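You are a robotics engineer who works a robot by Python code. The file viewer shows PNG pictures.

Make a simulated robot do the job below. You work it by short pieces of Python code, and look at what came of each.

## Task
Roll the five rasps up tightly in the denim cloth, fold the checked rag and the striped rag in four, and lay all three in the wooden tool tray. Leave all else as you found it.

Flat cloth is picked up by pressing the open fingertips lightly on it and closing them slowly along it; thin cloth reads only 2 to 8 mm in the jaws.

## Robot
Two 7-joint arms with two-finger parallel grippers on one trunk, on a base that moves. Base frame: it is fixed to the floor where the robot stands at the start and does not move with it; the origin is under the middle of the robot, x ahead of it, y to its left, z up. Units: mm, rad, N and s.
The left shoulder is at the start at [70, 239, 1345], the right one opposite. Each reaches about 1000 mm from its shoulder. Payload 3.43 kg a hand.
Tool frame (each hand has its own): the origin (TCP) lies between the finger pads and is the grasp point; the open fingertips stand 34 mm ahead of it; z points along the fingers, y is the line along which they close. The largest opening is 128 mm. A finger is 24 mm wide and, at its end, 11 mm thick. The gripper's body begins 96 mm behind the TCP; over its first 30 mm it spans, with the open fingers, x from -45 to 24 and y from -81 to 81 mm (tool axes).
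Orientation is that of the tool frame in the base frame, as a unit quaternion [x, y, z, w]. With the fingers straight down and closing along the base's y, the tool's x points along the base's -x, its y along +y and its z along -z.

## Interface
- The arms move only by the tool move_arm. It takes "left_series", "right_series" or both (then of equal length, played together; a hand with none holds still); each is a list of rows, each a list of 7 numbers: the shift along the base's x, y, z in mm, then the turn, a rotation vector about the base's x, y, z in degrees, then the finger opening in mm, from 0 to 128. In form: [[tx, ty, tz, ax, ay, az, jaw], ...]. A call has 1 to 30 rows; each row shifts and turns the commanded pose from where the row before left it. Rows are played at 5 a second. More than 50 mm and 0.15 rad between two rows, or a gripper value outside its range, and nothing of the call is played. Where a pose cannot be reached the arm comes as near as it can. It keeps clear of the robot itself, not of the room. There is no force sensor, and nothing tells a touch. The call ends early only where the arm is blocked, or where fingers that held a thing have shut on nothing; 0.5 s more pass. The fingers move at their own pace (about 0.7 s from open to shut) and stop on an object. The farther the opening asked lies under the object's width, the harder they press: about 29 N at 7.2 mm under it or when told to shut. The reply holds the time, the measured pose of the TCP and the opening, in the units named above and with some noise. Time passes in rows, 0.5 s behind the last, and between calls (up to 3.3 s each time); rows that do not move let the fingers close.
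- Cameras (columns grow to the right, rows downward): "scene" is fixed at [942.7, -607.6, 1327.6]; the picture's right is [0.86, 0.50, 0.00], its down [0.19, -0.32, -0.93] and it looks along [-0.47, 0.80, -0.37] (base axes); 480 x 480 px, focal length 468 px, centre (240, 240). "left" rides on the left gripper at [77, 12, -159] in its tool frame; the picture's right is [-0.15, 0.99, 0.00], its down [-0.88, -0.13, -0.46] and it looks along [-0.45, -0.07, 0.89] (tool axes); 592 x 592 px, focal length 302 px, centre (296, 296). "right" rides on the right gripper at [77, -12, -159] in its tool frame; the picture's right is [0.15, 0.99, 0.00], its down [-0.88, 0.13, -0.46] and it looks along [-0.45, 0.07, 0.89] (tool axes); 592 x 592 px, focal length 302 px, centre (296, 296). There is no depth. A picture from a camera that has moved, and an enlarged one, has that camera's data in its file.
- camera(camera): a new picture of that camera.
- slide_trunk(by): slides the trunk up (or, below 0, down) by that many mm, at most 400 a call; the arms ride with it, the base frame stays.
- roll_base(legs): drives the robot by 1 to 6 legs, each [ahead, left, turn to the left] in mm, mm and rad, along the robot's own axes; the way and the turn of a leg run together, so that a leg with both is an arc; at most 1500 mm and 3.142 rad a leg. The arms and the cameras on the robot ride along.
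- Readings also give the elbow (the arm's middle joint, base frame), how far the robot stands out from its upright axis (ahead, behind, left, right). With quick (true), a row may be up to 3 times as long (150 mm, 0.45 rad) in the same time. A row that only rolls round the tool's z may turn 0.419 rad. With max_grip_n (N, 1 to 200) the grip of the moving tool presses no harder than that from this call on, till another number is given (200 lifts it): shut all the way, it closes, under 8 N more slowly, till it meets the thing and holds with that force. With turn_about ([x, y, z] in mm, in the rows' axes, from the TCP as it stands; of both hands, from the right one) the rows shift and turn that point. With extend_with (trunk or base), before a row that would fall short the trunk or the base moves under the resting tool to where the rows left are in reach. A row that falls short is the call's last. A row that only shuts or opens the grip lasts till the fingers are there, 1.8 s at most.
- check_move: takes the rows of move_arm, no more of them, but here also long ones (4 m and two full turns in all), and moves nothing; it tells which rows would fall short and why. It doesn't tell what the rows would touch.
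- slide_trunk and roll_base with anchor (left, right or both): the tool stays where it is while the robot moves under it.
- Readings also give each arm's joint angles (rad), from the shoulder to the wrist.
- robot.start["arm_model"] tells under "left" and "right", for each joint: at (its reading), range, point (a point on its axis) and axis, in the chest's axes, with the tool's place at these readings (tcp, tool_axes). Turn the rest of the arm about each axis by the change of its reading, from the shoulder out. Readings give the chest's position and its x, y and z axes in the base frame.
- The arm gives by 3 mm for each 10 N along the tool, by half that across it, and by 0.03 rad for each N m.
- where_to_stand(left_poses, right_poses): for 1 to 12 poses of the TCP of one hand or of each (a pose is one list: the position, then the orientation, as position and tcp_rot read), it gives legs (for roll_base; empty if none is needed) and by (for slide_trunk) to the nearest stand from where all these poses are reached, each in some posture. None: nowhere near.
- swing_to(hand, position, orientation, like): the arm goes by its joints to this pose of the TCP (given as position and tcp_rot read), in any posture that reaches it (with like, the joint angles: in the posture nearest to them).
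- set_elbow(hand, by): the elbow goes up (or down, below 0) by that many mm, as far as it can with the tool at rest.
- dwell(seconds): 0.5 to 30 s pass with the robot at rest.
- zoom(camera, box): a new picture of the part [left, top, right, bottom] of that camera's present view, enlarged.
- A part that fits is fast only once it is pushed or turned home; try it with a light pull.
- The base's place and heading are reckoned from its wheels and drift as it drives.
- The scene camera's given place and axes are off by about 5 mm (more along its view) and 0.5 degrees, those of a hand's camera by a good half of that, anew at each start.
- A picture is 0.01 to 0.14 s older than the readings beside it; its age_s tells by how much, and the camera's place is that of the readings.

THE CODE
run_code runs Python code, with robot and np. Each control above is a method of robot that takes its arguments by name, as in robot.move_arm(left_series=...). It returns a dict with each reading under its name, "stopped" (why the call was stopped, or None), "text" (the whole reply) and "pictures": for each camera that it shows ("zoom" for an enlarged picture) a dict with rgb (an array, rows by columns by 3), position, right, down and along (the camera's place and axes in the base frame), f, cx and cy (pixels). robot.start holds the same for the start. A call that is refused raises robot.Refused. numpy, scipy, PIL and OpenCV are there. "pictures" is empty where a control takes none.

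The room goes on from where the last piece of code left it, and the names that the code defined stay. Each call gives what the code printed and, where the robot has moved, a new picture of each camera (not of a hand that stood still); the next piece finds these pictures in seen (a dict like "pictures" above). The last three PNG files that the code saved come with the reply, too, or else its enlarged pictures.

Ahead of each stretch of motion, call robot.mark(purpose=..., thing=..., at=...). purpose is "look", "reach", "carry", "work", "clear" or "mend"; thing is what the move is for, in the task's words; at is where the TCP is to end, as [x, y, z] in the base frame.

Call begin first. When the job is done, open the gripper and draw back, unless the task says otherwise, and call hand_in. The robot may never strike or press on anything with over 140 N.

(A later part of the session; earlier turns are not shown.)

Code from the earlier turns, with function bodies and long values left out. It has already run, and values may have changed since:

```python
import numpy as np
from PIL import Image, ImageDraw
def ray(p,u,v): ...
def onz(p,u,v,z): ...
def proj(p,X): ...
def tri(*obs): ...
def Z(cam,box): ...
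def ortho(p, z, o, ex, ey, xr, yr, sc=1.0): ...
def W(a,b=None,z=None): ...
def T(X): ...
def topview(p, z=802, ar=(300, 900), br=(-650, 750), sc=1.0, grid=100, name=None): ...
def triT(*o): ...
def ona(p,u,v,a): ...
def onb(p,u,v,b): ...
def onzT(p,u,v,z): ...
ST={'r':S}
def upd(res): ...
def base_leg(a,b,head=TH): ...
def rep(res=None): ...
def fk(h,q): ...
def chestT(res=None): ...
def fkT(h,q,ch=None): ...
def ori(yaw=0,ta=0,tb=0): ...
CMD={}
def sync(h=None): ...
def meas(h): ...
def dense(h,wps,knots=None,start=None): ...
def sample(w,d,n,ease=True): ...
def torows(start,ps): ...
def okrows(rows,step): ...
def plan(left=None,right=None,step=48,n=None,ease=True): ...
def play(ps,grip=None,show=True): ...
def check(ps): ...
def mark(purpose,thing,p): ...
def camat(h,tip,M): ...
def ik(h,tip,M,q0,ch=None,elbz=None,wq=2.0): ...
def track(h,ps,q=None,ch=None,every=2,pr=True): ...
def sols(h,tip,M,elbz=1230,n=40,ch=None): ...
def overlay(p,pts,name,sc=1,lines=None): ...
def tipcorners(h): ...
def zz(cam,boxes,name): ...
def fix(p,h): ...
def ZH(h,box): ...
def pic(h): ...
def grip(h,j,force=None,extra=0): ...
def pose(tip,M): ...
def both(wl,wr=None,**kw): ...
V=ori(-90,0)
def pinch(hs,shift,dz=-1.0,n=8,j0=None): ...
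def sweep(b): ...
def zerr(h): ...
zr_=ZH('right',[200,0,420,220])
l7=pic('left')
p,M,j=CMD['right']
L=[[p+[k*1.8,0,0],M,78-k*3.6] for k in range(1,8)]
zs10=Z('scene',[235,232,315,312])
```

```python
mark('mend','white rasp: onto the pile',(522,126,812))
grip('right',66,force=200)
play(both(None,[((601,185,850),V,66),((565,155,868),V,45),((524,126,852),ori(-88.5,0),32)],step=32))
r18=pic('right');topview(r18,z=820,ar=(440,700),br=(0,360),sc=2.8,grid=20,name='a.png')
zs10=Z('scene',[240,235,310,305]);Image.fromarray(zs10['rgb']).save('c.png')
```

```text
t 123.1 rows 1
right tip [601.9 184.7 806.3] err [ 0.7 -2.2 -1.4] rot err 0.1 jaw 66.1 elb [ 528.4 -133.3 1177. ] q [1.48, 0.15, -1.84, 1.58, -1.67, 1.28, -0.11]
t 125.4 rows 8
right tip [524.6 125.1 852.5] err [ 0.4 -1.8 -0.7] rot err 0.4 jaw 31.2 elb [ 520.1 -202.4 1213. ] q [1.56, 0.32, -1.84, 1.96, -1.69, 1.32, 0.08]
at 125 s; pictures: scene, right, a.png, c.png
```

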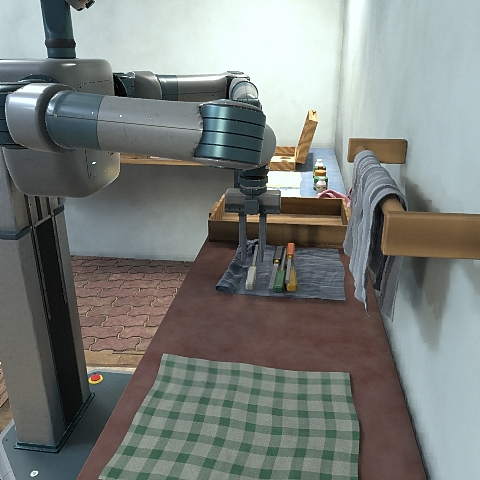

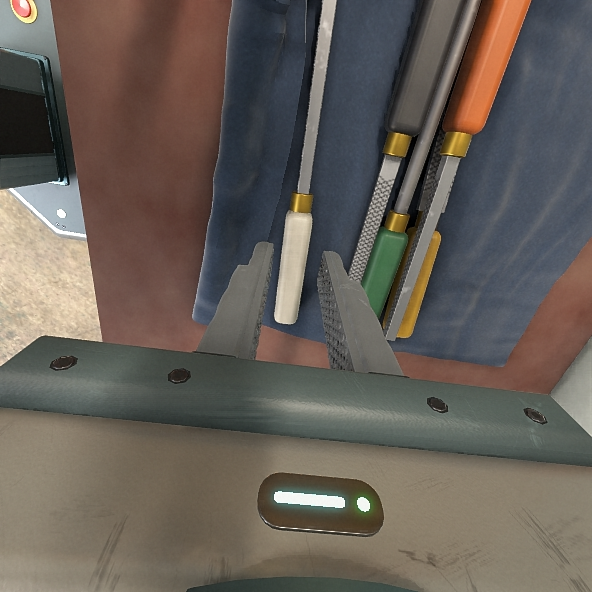

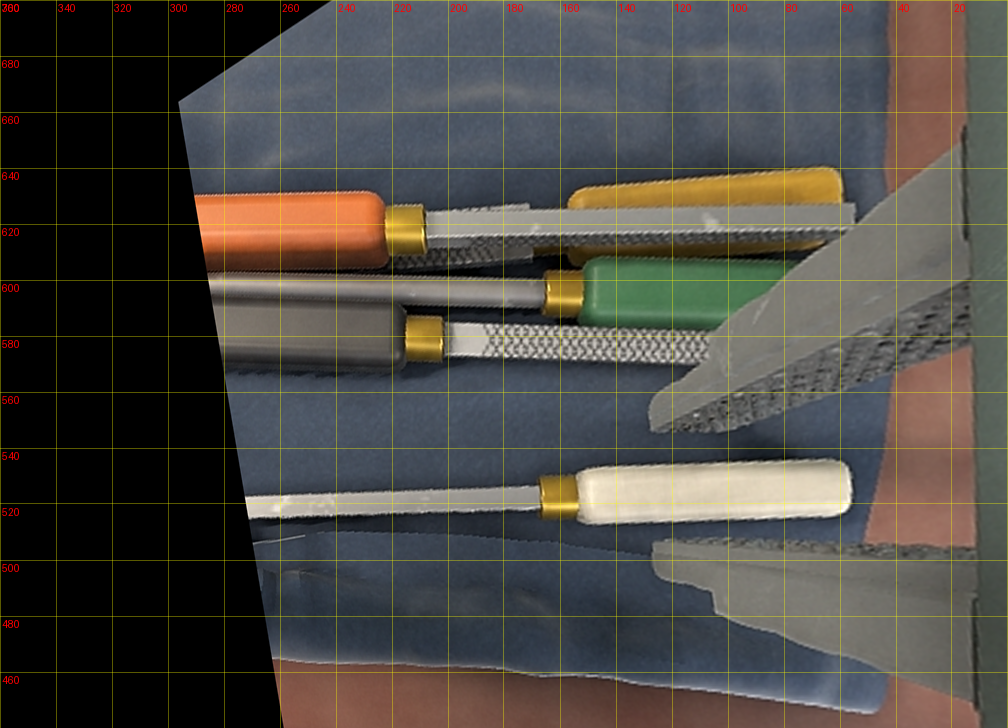

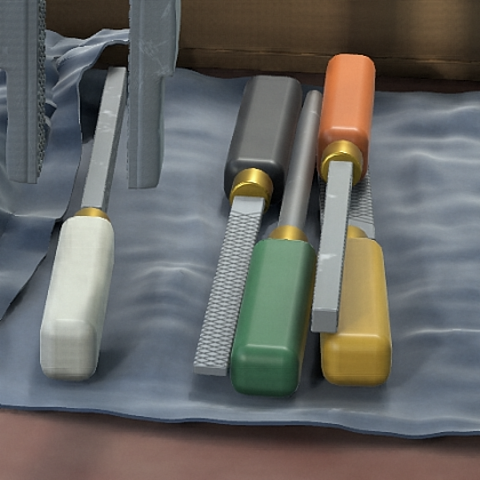

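```python
play(both(None,[((523.7,125.5,815),ori(-88.3,0),30)],step=16))
grip('right',0,force=18)
play(both(None,[((526,126,845),ori(-88.5,0),0),((560,126,864),ori(-89.5,0),0),((595,127,858),ori(-90.3,0),0),((596,127,846),ori(-90.3,0),0)],step=20))
r18=pic('right');topview(r18,z=830,ar=(520,700),br=(0,360),sc=2.8,grid=20,name='a.png')
zs10=Z('scene',[250,235,320,305]);Image.fromarray(zs10['rgb']).save('c.png')
```

```text
t 126.7 rows 4
right tip [524.1 125.1 815.3] err [ 0.2 -1.3 -0.9] rot err 0.3 jaw 31.2 elb [ 520.2 -197.1 1192. ] q [1.52, 0.3, -1.89, 1.93, -1.74, 1.27, 0.07]
t 127.5 rows 1
right tip [524.2 124.6 815.3] err [ 0.3 -1.8 -0.9] rot err 0.1 jaw 19.4 elb [ 519.8 -198.  1192. ] q [1.52, 0.3, -1.9, 1.93, -1.75, 1.27, 0.07]
t 129.8 rows 9
right tip [597.  126.2 846.5] err [ 0.8 -1.7 -0.7] rot err 0.3 jaw 19.4 elb [ 522.1 -192.4 1209. ] q [1.55, 0.29, -1.83, 1.73, -1.64, 1.31, -0.11]
at 130 s; pictures: scene, right, a.png, c.png
```

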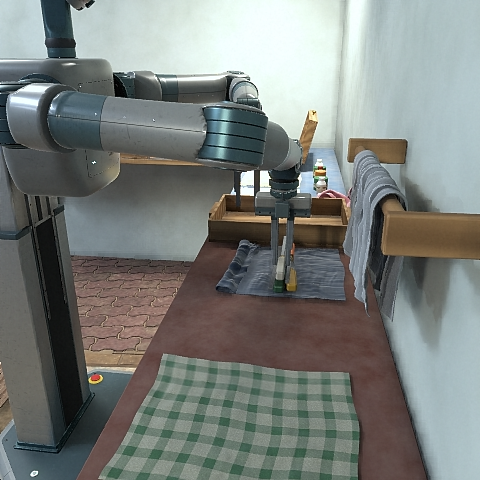

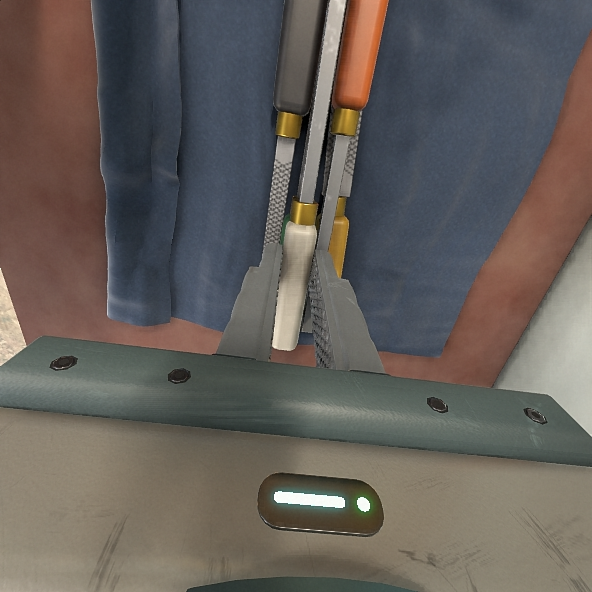

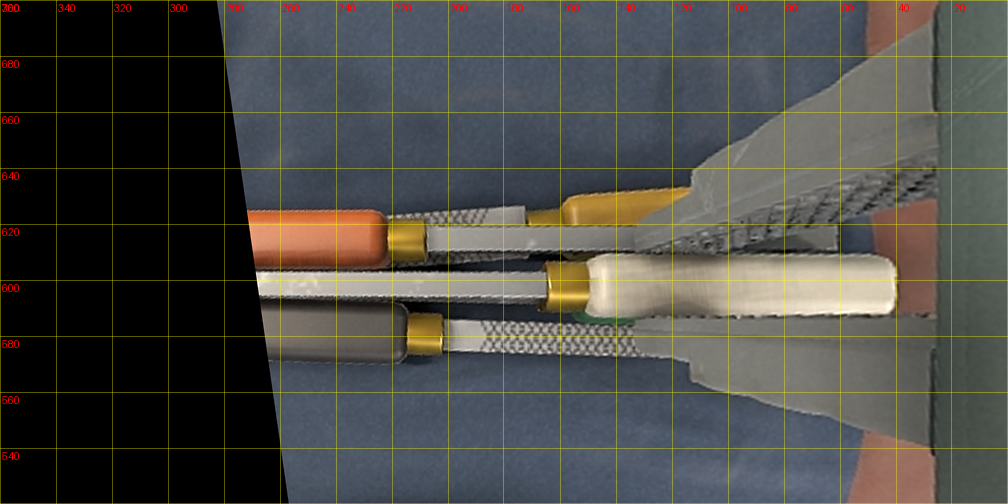

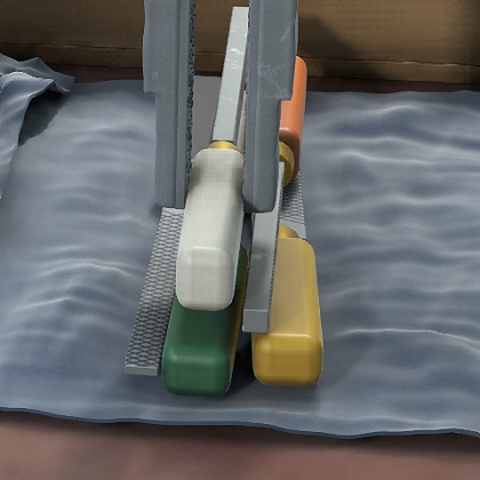

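```python
play(both(None,[((595,130,835),ori(-90.5,0),0)],step=5))
mark('clear','white rasp',(595,130,880))
grip('right',27,force=200)
mark('reach','denim cloth, far edge',(722,195,850))
play(both([((540,360,918),V,40),((650,320,900),V,36),((720,288,850),V,32)],[((595,129,866),V,27),((660,115,884),V,30),((720,104,850),V,32)],step=36))
r18=pic('right');topview(r18,z=803,ar=(520,800),br=(0,380),sc=2.6,grid=20,name='a.png')
l8=pic('left');topview(l8,z=803,ar=(520,800),br=(0,380),sc=2.6,grid=20,name='b.png')
zs10=Z('scene',[205,215,350,360]);Image.fromarray(zs10['rgb']).save('c.png')
```

```text
t 131.1 rows 4
right tip [595.8 129.4 835.2] err [ 0.6 -1.5 -1. ] rot err 0.2 jaw 19.4 elb [ 522.4 -189.3 1200. ] q [1.53, 0.28, -1.84, 1.72, -1.66, 1.3, -0.1]
t 131.7 rows 1
right tip [596.  128.9 835.3] err [ 0.8 -2.  -0.9] rot err 0.3 jaw 27.4 elb [ 522.4 -189.3 1201. ] q [1.53, 0.28, -1.84, 1.72, -1.66, 1.3, -0.1]
t 134.3 rows 10
left tip [720.7 287.2 850. ] err [ 0.2 -0.8  0. ] rot err 0.3 jaw 33.8 elb [ 496.7  537.4 1186. ] q [1.48, 0.45, -1.7, 1.4, 1.51, -1.39, -0.63]
right tip [720.3 103.  849.3] err [ 0.1 -1.9 -1.9] rot err 0.3 jaw 30.4 elb [ 526.6 -166.1 1203. ] q [1.53, 0.23, -1.8, 1.28, -1.54, 1.33, -0.51]
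at 134 s; pictures: scene, right, left, a.png, b.png, c.png
```

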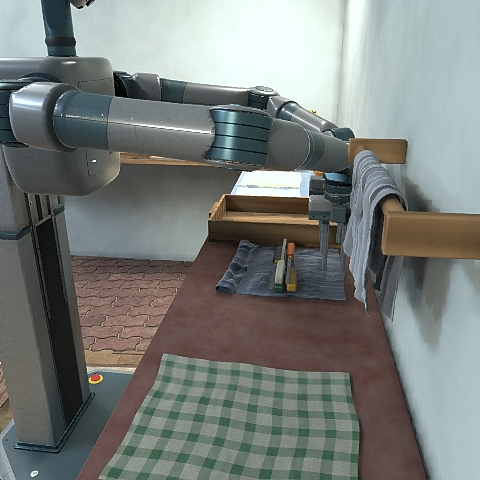

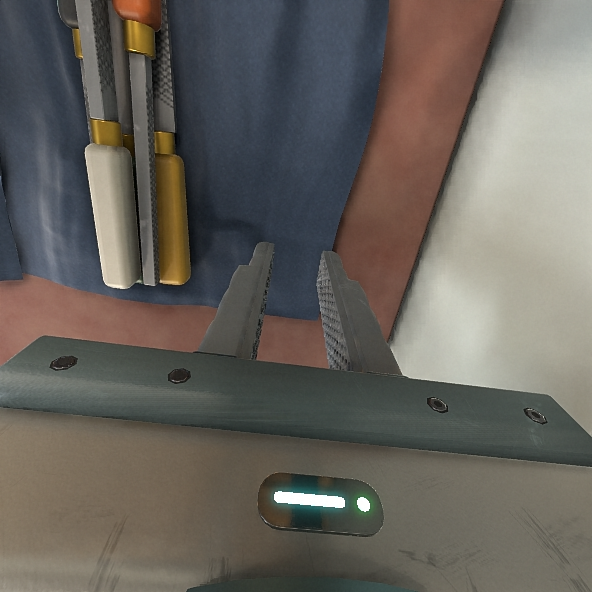

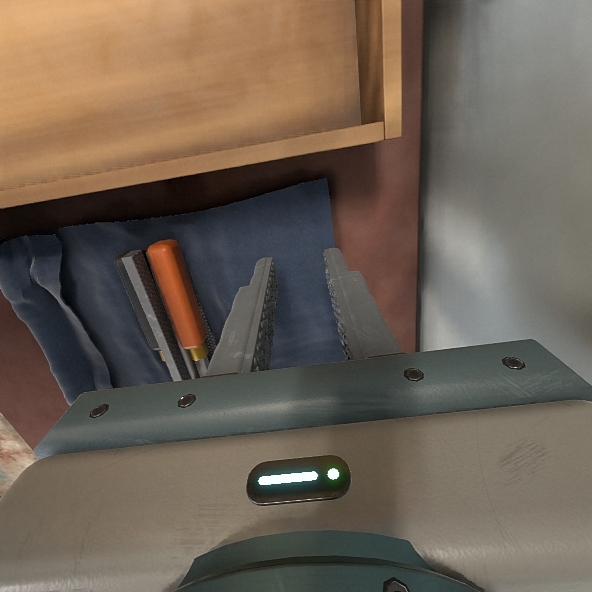

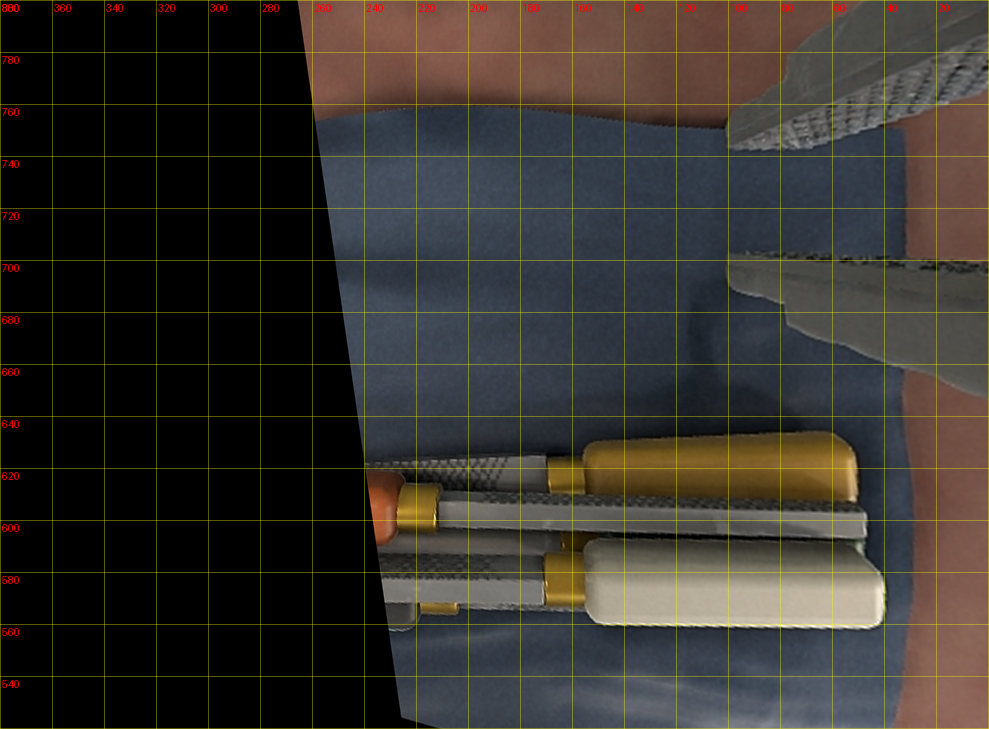

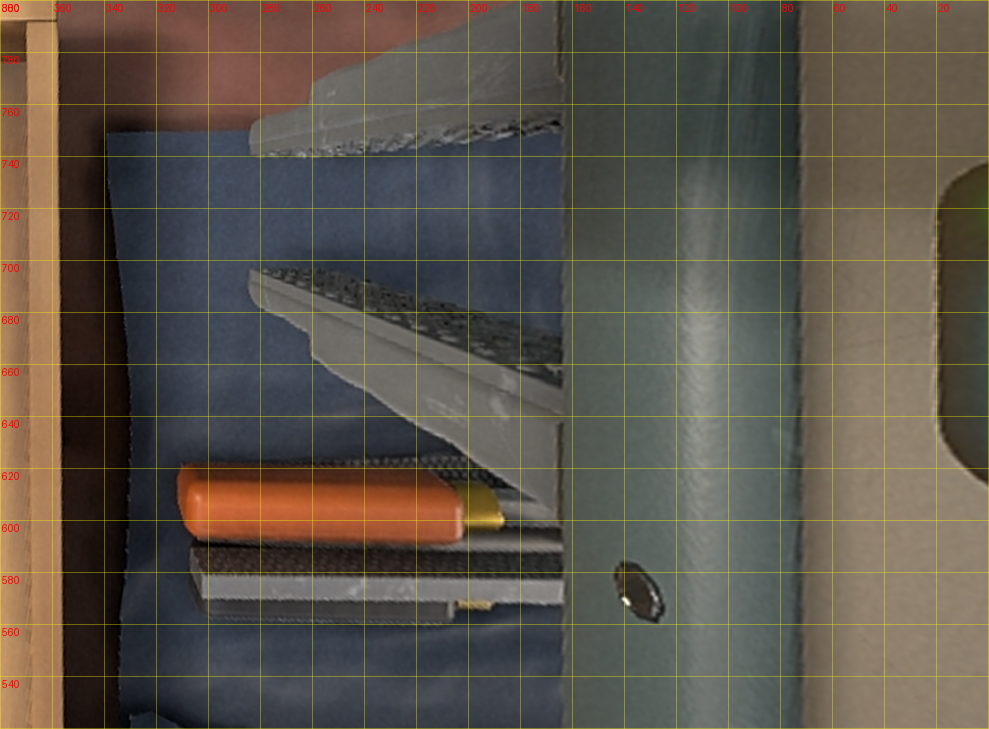

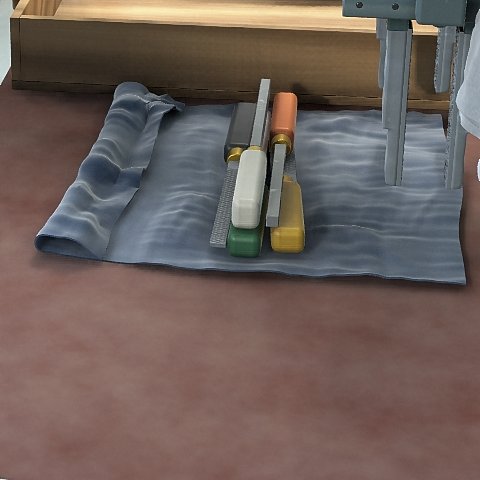

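```python
BIAS={'left':np.array([0.,0.4,0.]),'right':np.array([-0.3,1.5,1.2])}
mark('work','denim cloth: pinch the far edge',(712,185,801))
play(both([((724,276,815),V,29),((724,274,799),V,29)],[((725.5,98,815),V,29),((725.5,96,799),V,29)],step=18))
print(zerr('left'),zerr('right'))
pinch(['left','right'],{'left':(-1,0,0),'right':(-1,0,0)},dz=0,n=7)
zs10=Z('scene',[255,215,365,325]);za_=Z('left',[220,170,380,330]);zb_=Z('right',[220,170,380,330])
```

```text
t 135.9 rows 4
left tip [724.4 273.4 801.8] err [ 0.4 -1.   2.8] rot err 0.5 jaw 27.4 elb [ 501.2  517.1 1161. ] q [1.43, 0.4, -1.74, 1.33, 1.48, -1.31, -0.63]
right tip [725.9  96.2 801.4] err [ 0.7 -1.3  1.2] rot err 0.2 jaw 27.4 elb [ 525.4 -161.3 1172. ] q [1.46, 0.22, -1.82, 1.22, -1.58, 1.28, -0.55]
2.800884741413256 2.4000680205421077
t 137.8 rows 8
left tip [713.1 272.7 801.8] err [ 1.6 -1.7  2.8] rot err 0.4 jaw 0.0 elb [ 498.5  523.6 1161. ] q [1.43, 0.42, -1.74, 1.38, 1.48, -1.32, -0.6]
right tip [714.5  96.  801.4] err [ 1.8 -1.5  1.2] rot err 0.2 jaw 2.3 elb [ 523.8 -170.4 1173. ] q [1.47, 0.24, -1.83, 1.28, -1.59, 1.27, -0.51]
at 138 s; pictures: scene, right, left, 215_zoom.png, 216_zoom.png, 217_zoom.png
```

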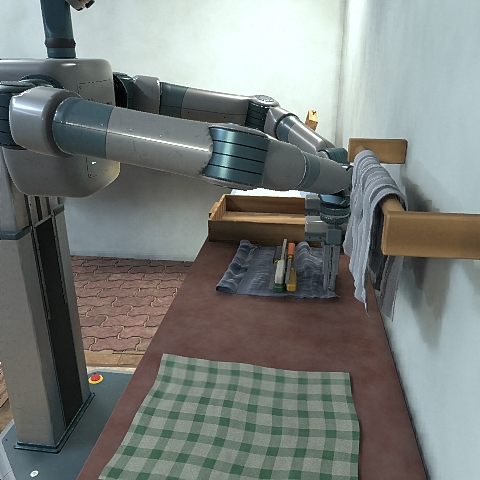

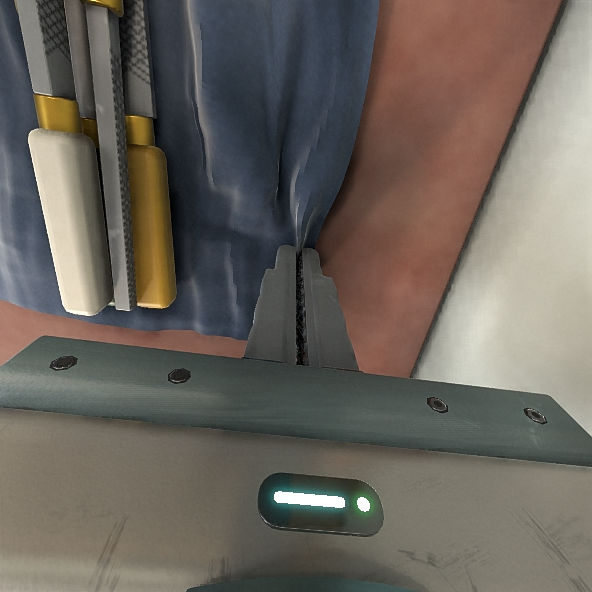

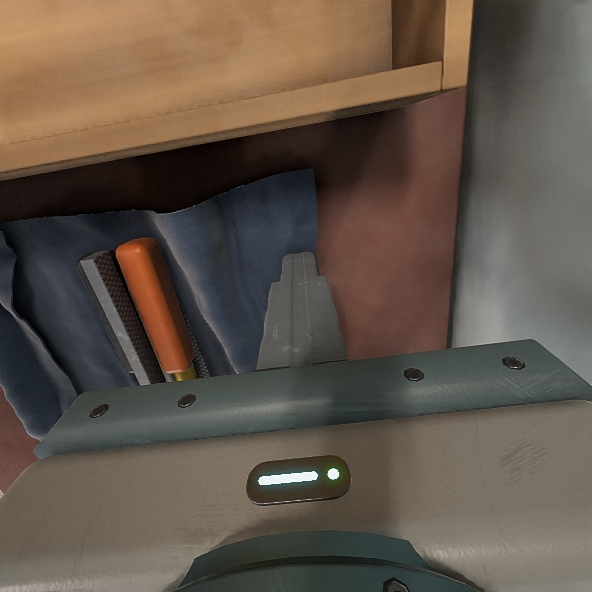

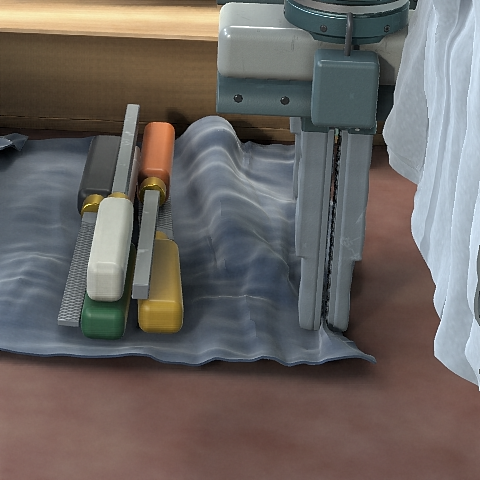

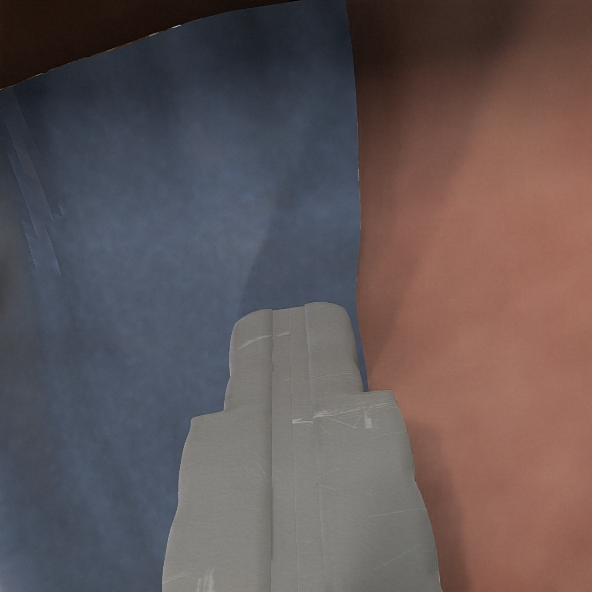

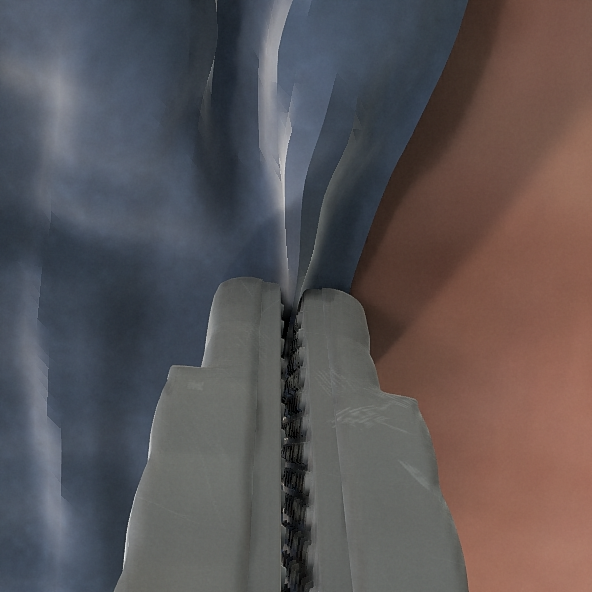

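```python
mark('mend','denim cloth: pinch the far edge again',(698,274,801))
play(both([((708,274,810),V,10),((699,274,810),V,38),((698,274,799.5),V,38)],None,step=5,ease=False))
print(zerr('left'));za0=Z('left',[220,170,380,330])
pinch(['left'],{'left':(0,0,0)},dz=0,n=10)
za_=Z('left',[220,170,380,330])
```

```text
t 140.0 rows 10
left tip [698.3 273.4 801.6] err [ 0.3 -1.   2.1] rot err 0.4 jaw 38.0 elb [ 494.2  534.1 1160. ] q [1.42, 0.44, -1.74, 1.44, 1.46, -1.32, -0.56]
2.1003402878835686
t 148.2 rows 11
left tip [697.9 272.7 801.7] err [-0.1 -1.7  2.2] rot err 0.4 jaw 8.7 elb [ 494.7  532.8 1159. ] q [1.42, 0.44, -1.74, 1.44, 1.46, -1.32, -0.56]
at 148 s; pictures: scene, left, 220_zoom.png, 222_zoom.png
```

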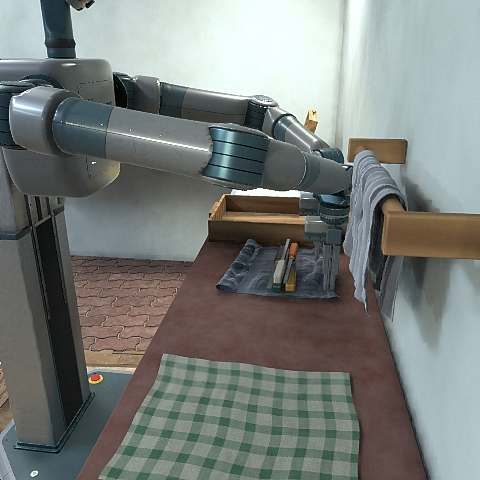

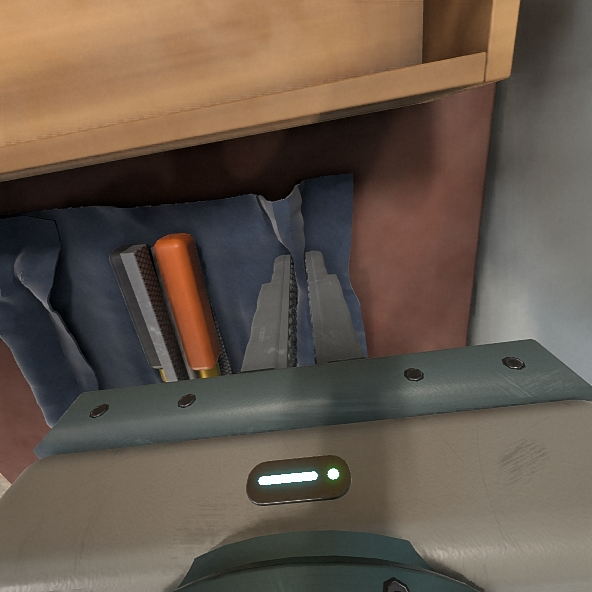

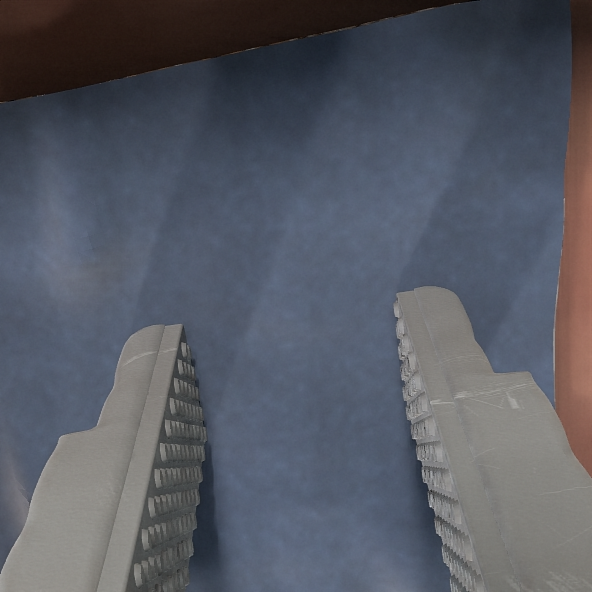

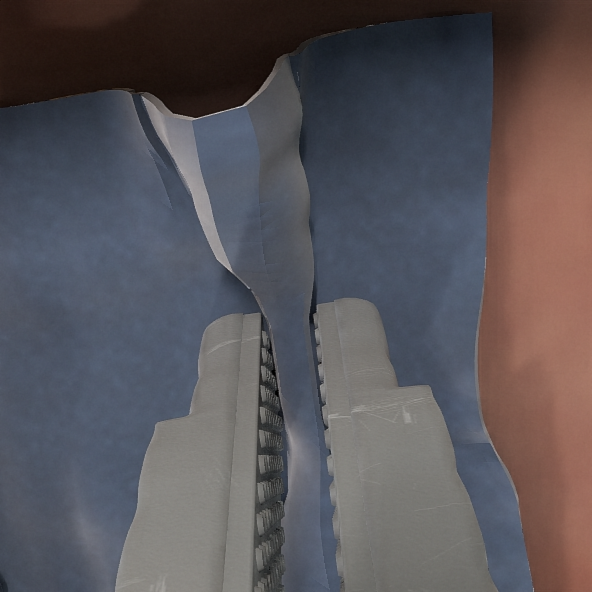

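```python
play(both([((700,274,808),V,24),((712,274,812),V,36),((720,274,810),V,36)],None,step=7,ease=False))
l8=pic('left');topview(l8,z=803,ar=(520,800),br=(150,380),sc=3,grid=20,name='b.png')
zs10=Z('scene',[255,215,365,325]);Image.fromarray(zs10['rgb']).save('c.png')
```

```text
t 149.8 rows 5
left tip [719.8 273.4 809.6] err [-0.2 -1.  -0.4] rot err 0.4 jaw 35.7 elb [ 500.1  519.7 1162. ] q [1.43, 0.41, -1.72, 1.35, 1.48, -1.35, -0.61]
at 150 s; pictures: scene, left, b.png, c.png
```

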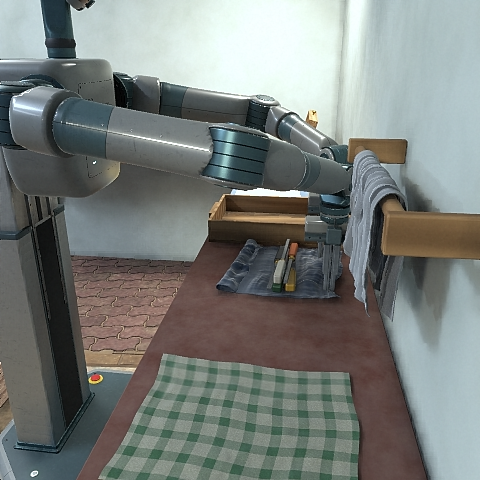

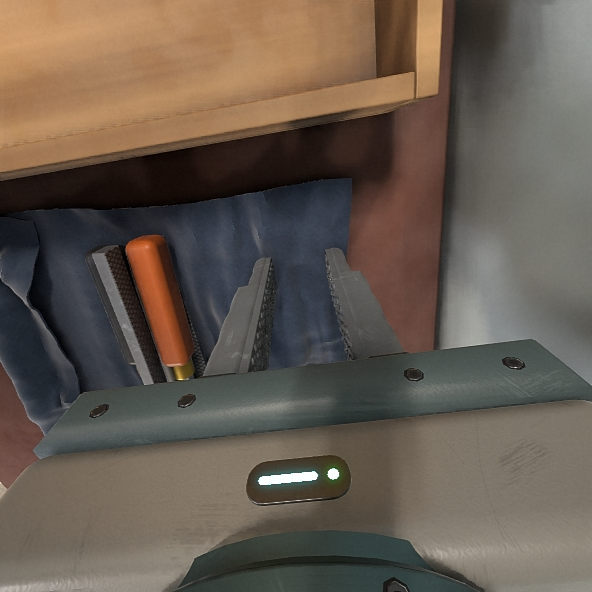

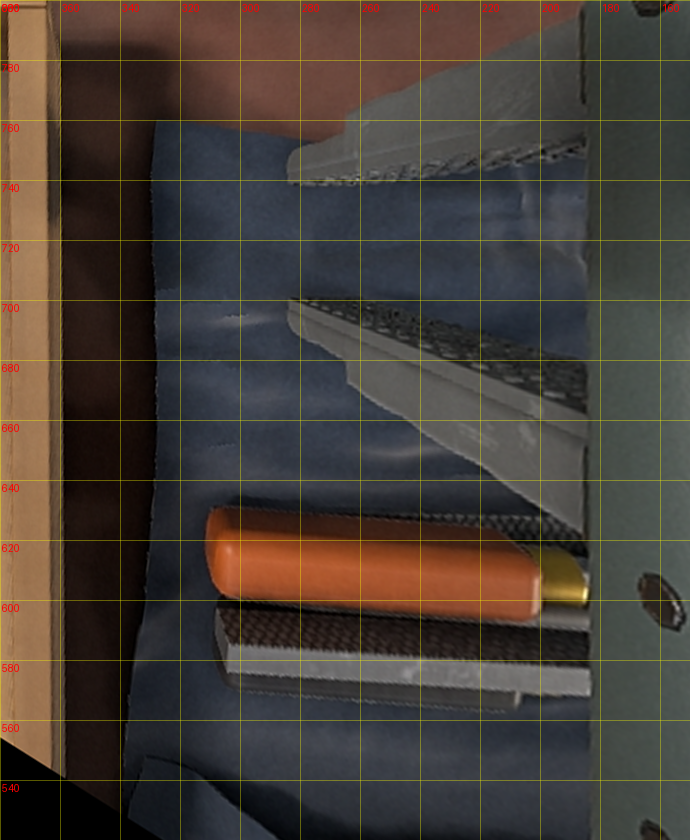

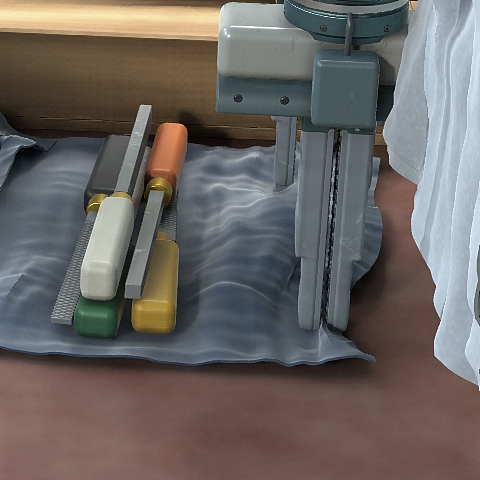

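```python
play(both([((725,274,805),V,36),((725,274,799.5),V,36),((724.5,274,799.5),V,36),((711,274,799.5),V,36)],None,step=5,ease=False),show=False)
pinch(['left'],{'left':(0,0,0)},dz=0,n=9)
za_=Z('left',[220,170,380,330])
```

```text
t 155.2 rows 10
left tip [711.5 273.  801.8] err [ 0.5 -1.4  2.3] rot err 0.3 jaw 2.3 elb [ 497.   525.3 1159. ] q [1.42, 0.42, -1.73, 1.38, 1.47, -1.32, -0.59]
at 155 s; pictures: scene, left, 230_zoom.png
```

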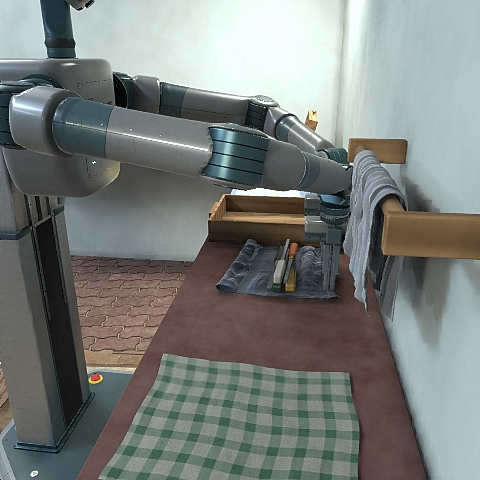

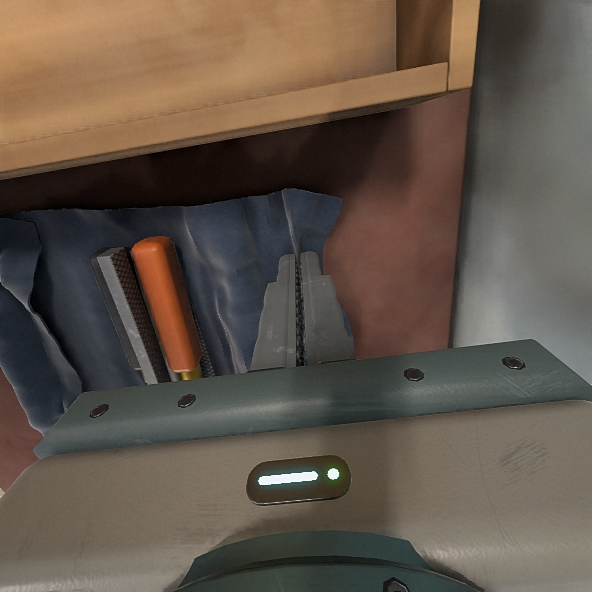

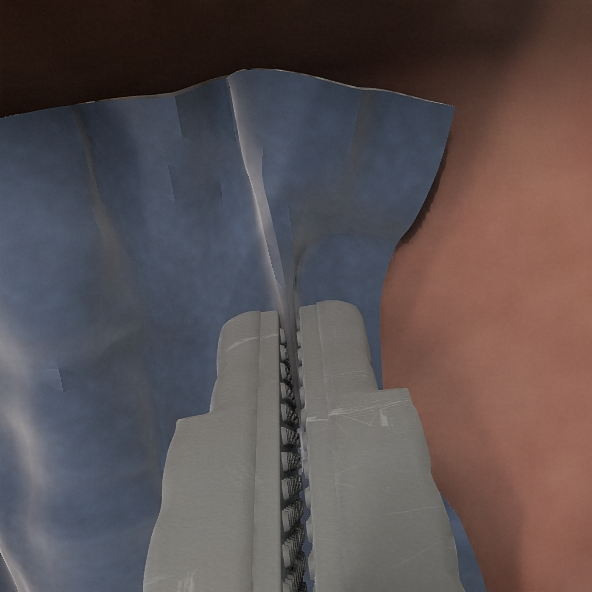

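```python
def arc(b): return [((710,b,814),ori(-90,2),0),((696,b,838),ori(-90,10),0),((670,b,864),ori(-90,24),0),((636,b,877),ori(-90,38),0),((612,b,872),ori(-90,47),0),((600,b,863),ori(-90,52),0)]
ps=both(arc(274),arc(97),step=22);check(ps)
mark('work','denim cloth: far flap over the rasps',(600,185,863))
play(ps)
zs10=Z('scene',[235,220,325,310]);za_=Z('left',[160,110,420,370]);zb_=Z('right',[160,110,420,370])
```

```text
10 rows: every row is in reach
t 157.9 rows 10
left tip [599.8 273.1 863.1] err [-0.2 -1.3  0.1] rot err 0.1 jaw 2.3 elb [ 456.2  591.1 1118. ] q [1.31, 0.59, -1.98, 2.37, 0.16, -1.68, 0.36]
right tip [600.6  96.4 863.1] err [ 0.9 -2.1 -1.1] rot err 0.2 jaw 2.3 elb [ 521.4 -181.3 1170. ] q [1.48, 0.26, -2.13, 2.26, -2.78, 1.73, 0.65]
at 158 s; pictures: scene, right, left, 234_zoom.png, 235_zoom.png, 236_zoom.png
```

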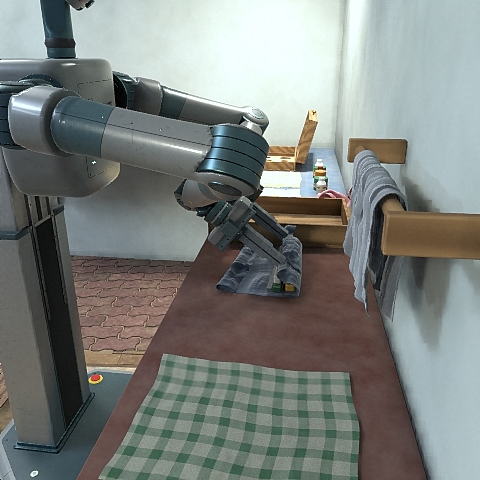

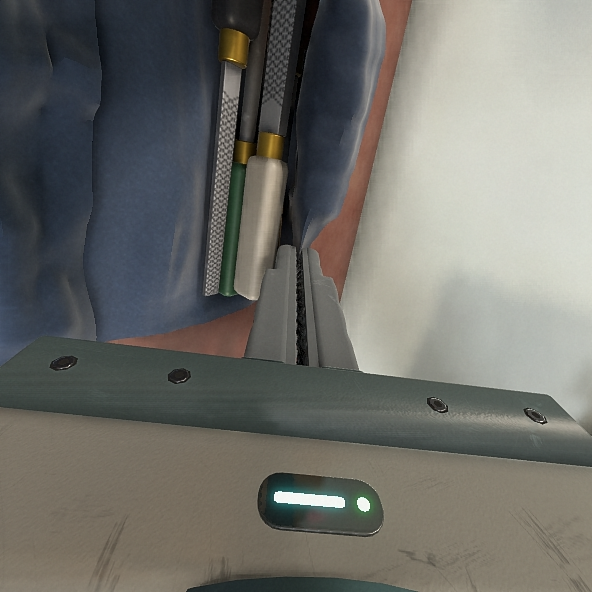

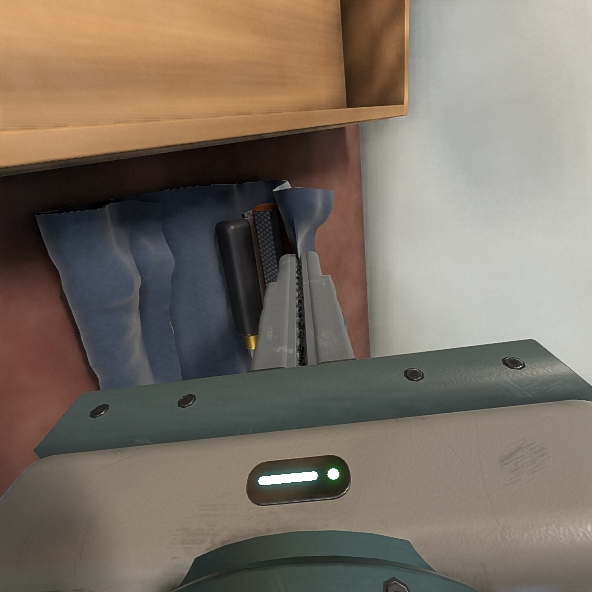

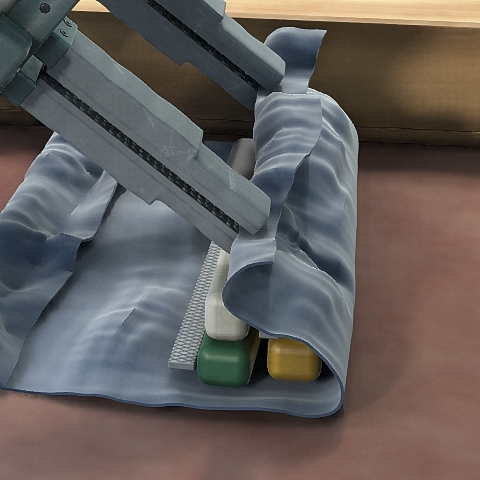

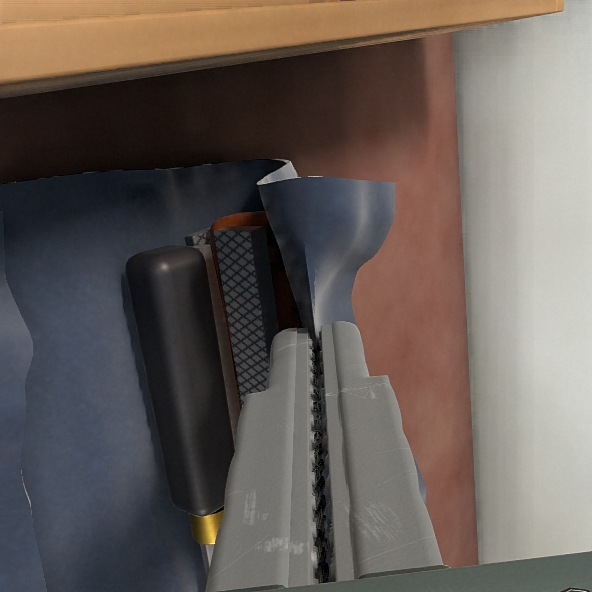

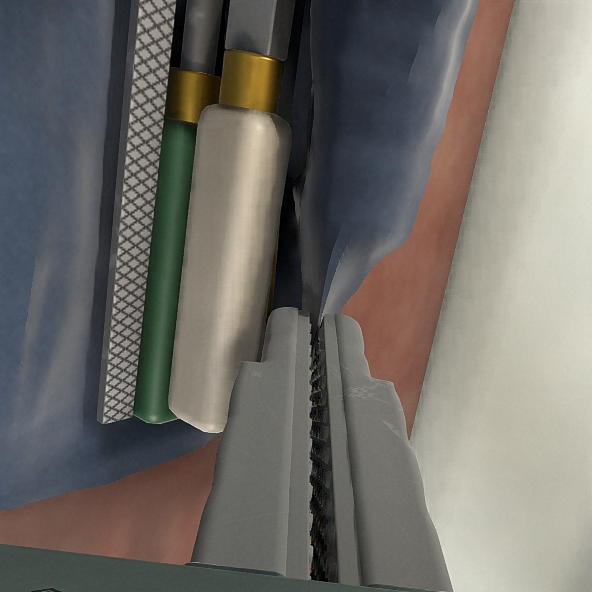

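```python
M52=ori(-90,52)
play(both([((586,274,857),M52,0)],[((586,97,859),M52,0)],step=5),show=False)
zs9=Z('scene',[235,220,325,310])
mark('clear','denim cloth, far flap',(530,185,880))
play(both([((586+3,274,857+6),M52,18)],[((586+3,97,859+6),M52,18)],step=5,ease=False),show=False)
play(both([((565,274,868),M52,24),((530,274,882),ori(-90,42),30)],[((565,97,870),M52,24),((530,97,882),ori(-90,42),30)],step=14))
zs10=Z('scene',[235,220,325,310]);za_=Z('left',[130,60,450,380])
```

```text
t 165.4 rows 7
left tip [540.3 273.2 876.1] err [10.3 -1.2 -5.9] rot err 3.0 jaw 29.3 elb [ 459.6  586.4 1119. ] q [1.32, 0.58, -1.93, 2.52, 0.32, -1.8, 0.38]
right tip [532.8  96.7 881.2] err [ 3.1 -1.8 -2. ] rot err 1.1 jaw 29.3 elb [ 524.3 -171.7 1182. ] q [1.51, 0.24, -2.05, 2.42, -2.57, 1.8, 0.7]
at 165 s; pictures: scene, right, left, 239_zoom.png, 242_zoom.png, 243_zoom.png
```

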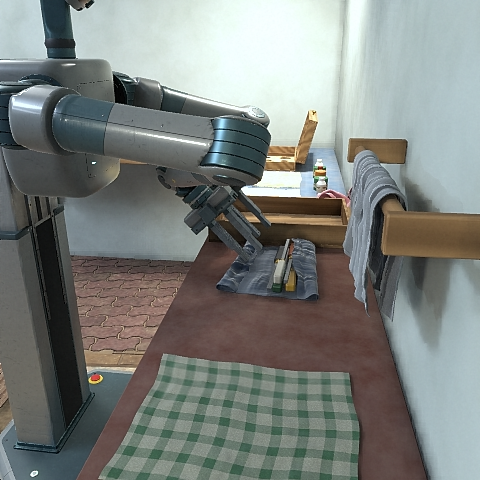

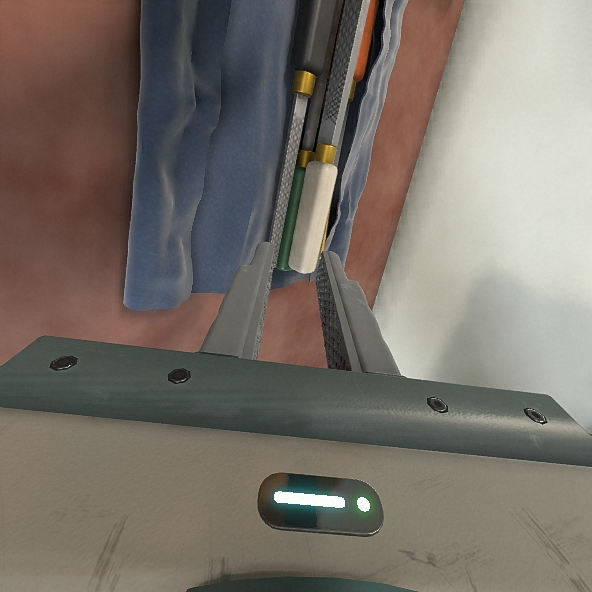

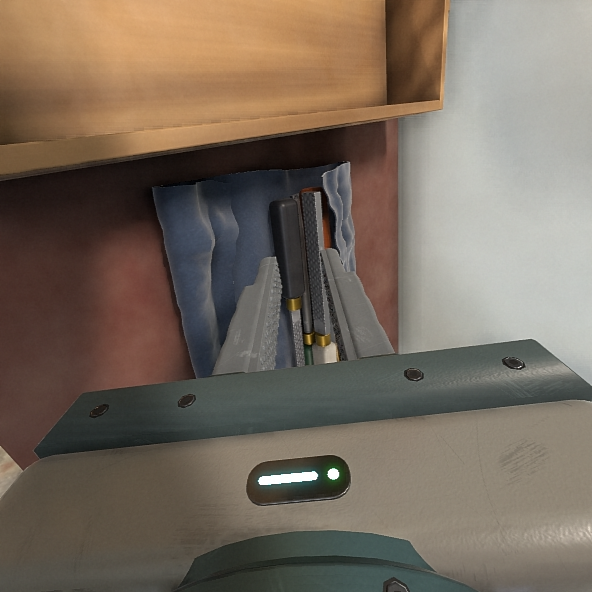

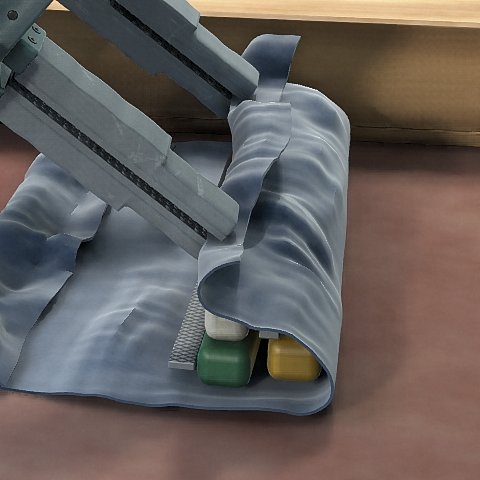

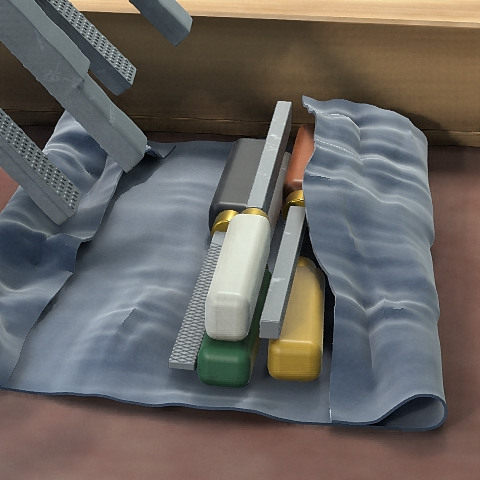

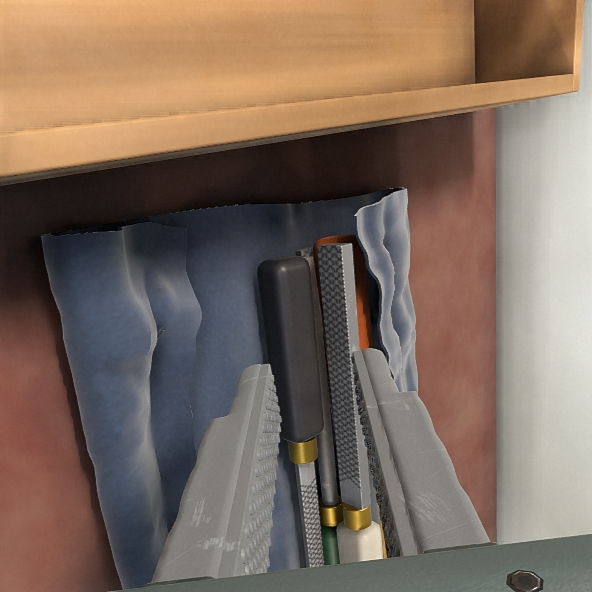

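```python
print(ST['r']['text'][:400])
for h in ('left','right'):
    p,M=meas(h);CMD[h]=[p+BIAS[h],M,30.]
mark('mend','rasps: slide the pile toward the middle of the denim',(600,186,865))
play(both([((575,272,884),ori(-90,20),60),((604,268,866),ori(-92,0),80)],[((572,100,886),ori(-90,20),60),((599,105,868),ori(-92,0),80)],step=30))
r18=pic('right');topview(r18,z=812,ar=(420,740),br=(0,380),sc=2.6,grid=20,name='a.png')
l8=pic('left');topview(l8,z=812,ar=(420,740),br=(0,380),sc=2.6,grid=20,name='b.png')
```

```text
time: 165.4
left_position: [371.6, 450.6, 900.1]
left_tcp_rot: [0.514, 0.768, 0.319, 0.212]
left_gripper_width: 29.3
left_joint angles: [1.318, 0.576, -1.929, 2.519, 0.321, -1.798, 0.382]
left_elbow: [199.0, 718.0, 1119.0]
left hand out of reach, approached as far as the arm can: row 6 (row 6: joint 4 at its end (1 is at the shoulder); short by 8.0 mm and 0.035 rad)
right_position: [433.3, 285.0, 
t 167.5 rows 8
left tip [603.5 267.3 866.6] err [-0.5 -1.1  0.6] rot err 0.1 jaw 80.2 elb [ 477.2  579.1 1189. ] q [1.49, 0.56, -1.69, 1.85, 1.45, -1.43, -0.31]
right tip [599.3 104.9 867.9] err [ 0.6 -1.6 -1.3] rot err 0.3 jaw 80.6 elb [ 517.  -215.2 1217. ] q [1.57, 0.35, -1.8, 1.77, -1.62, 1.35, -0.1]
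at 167 s; pictures: scene, right, left, a.png, b.png
```

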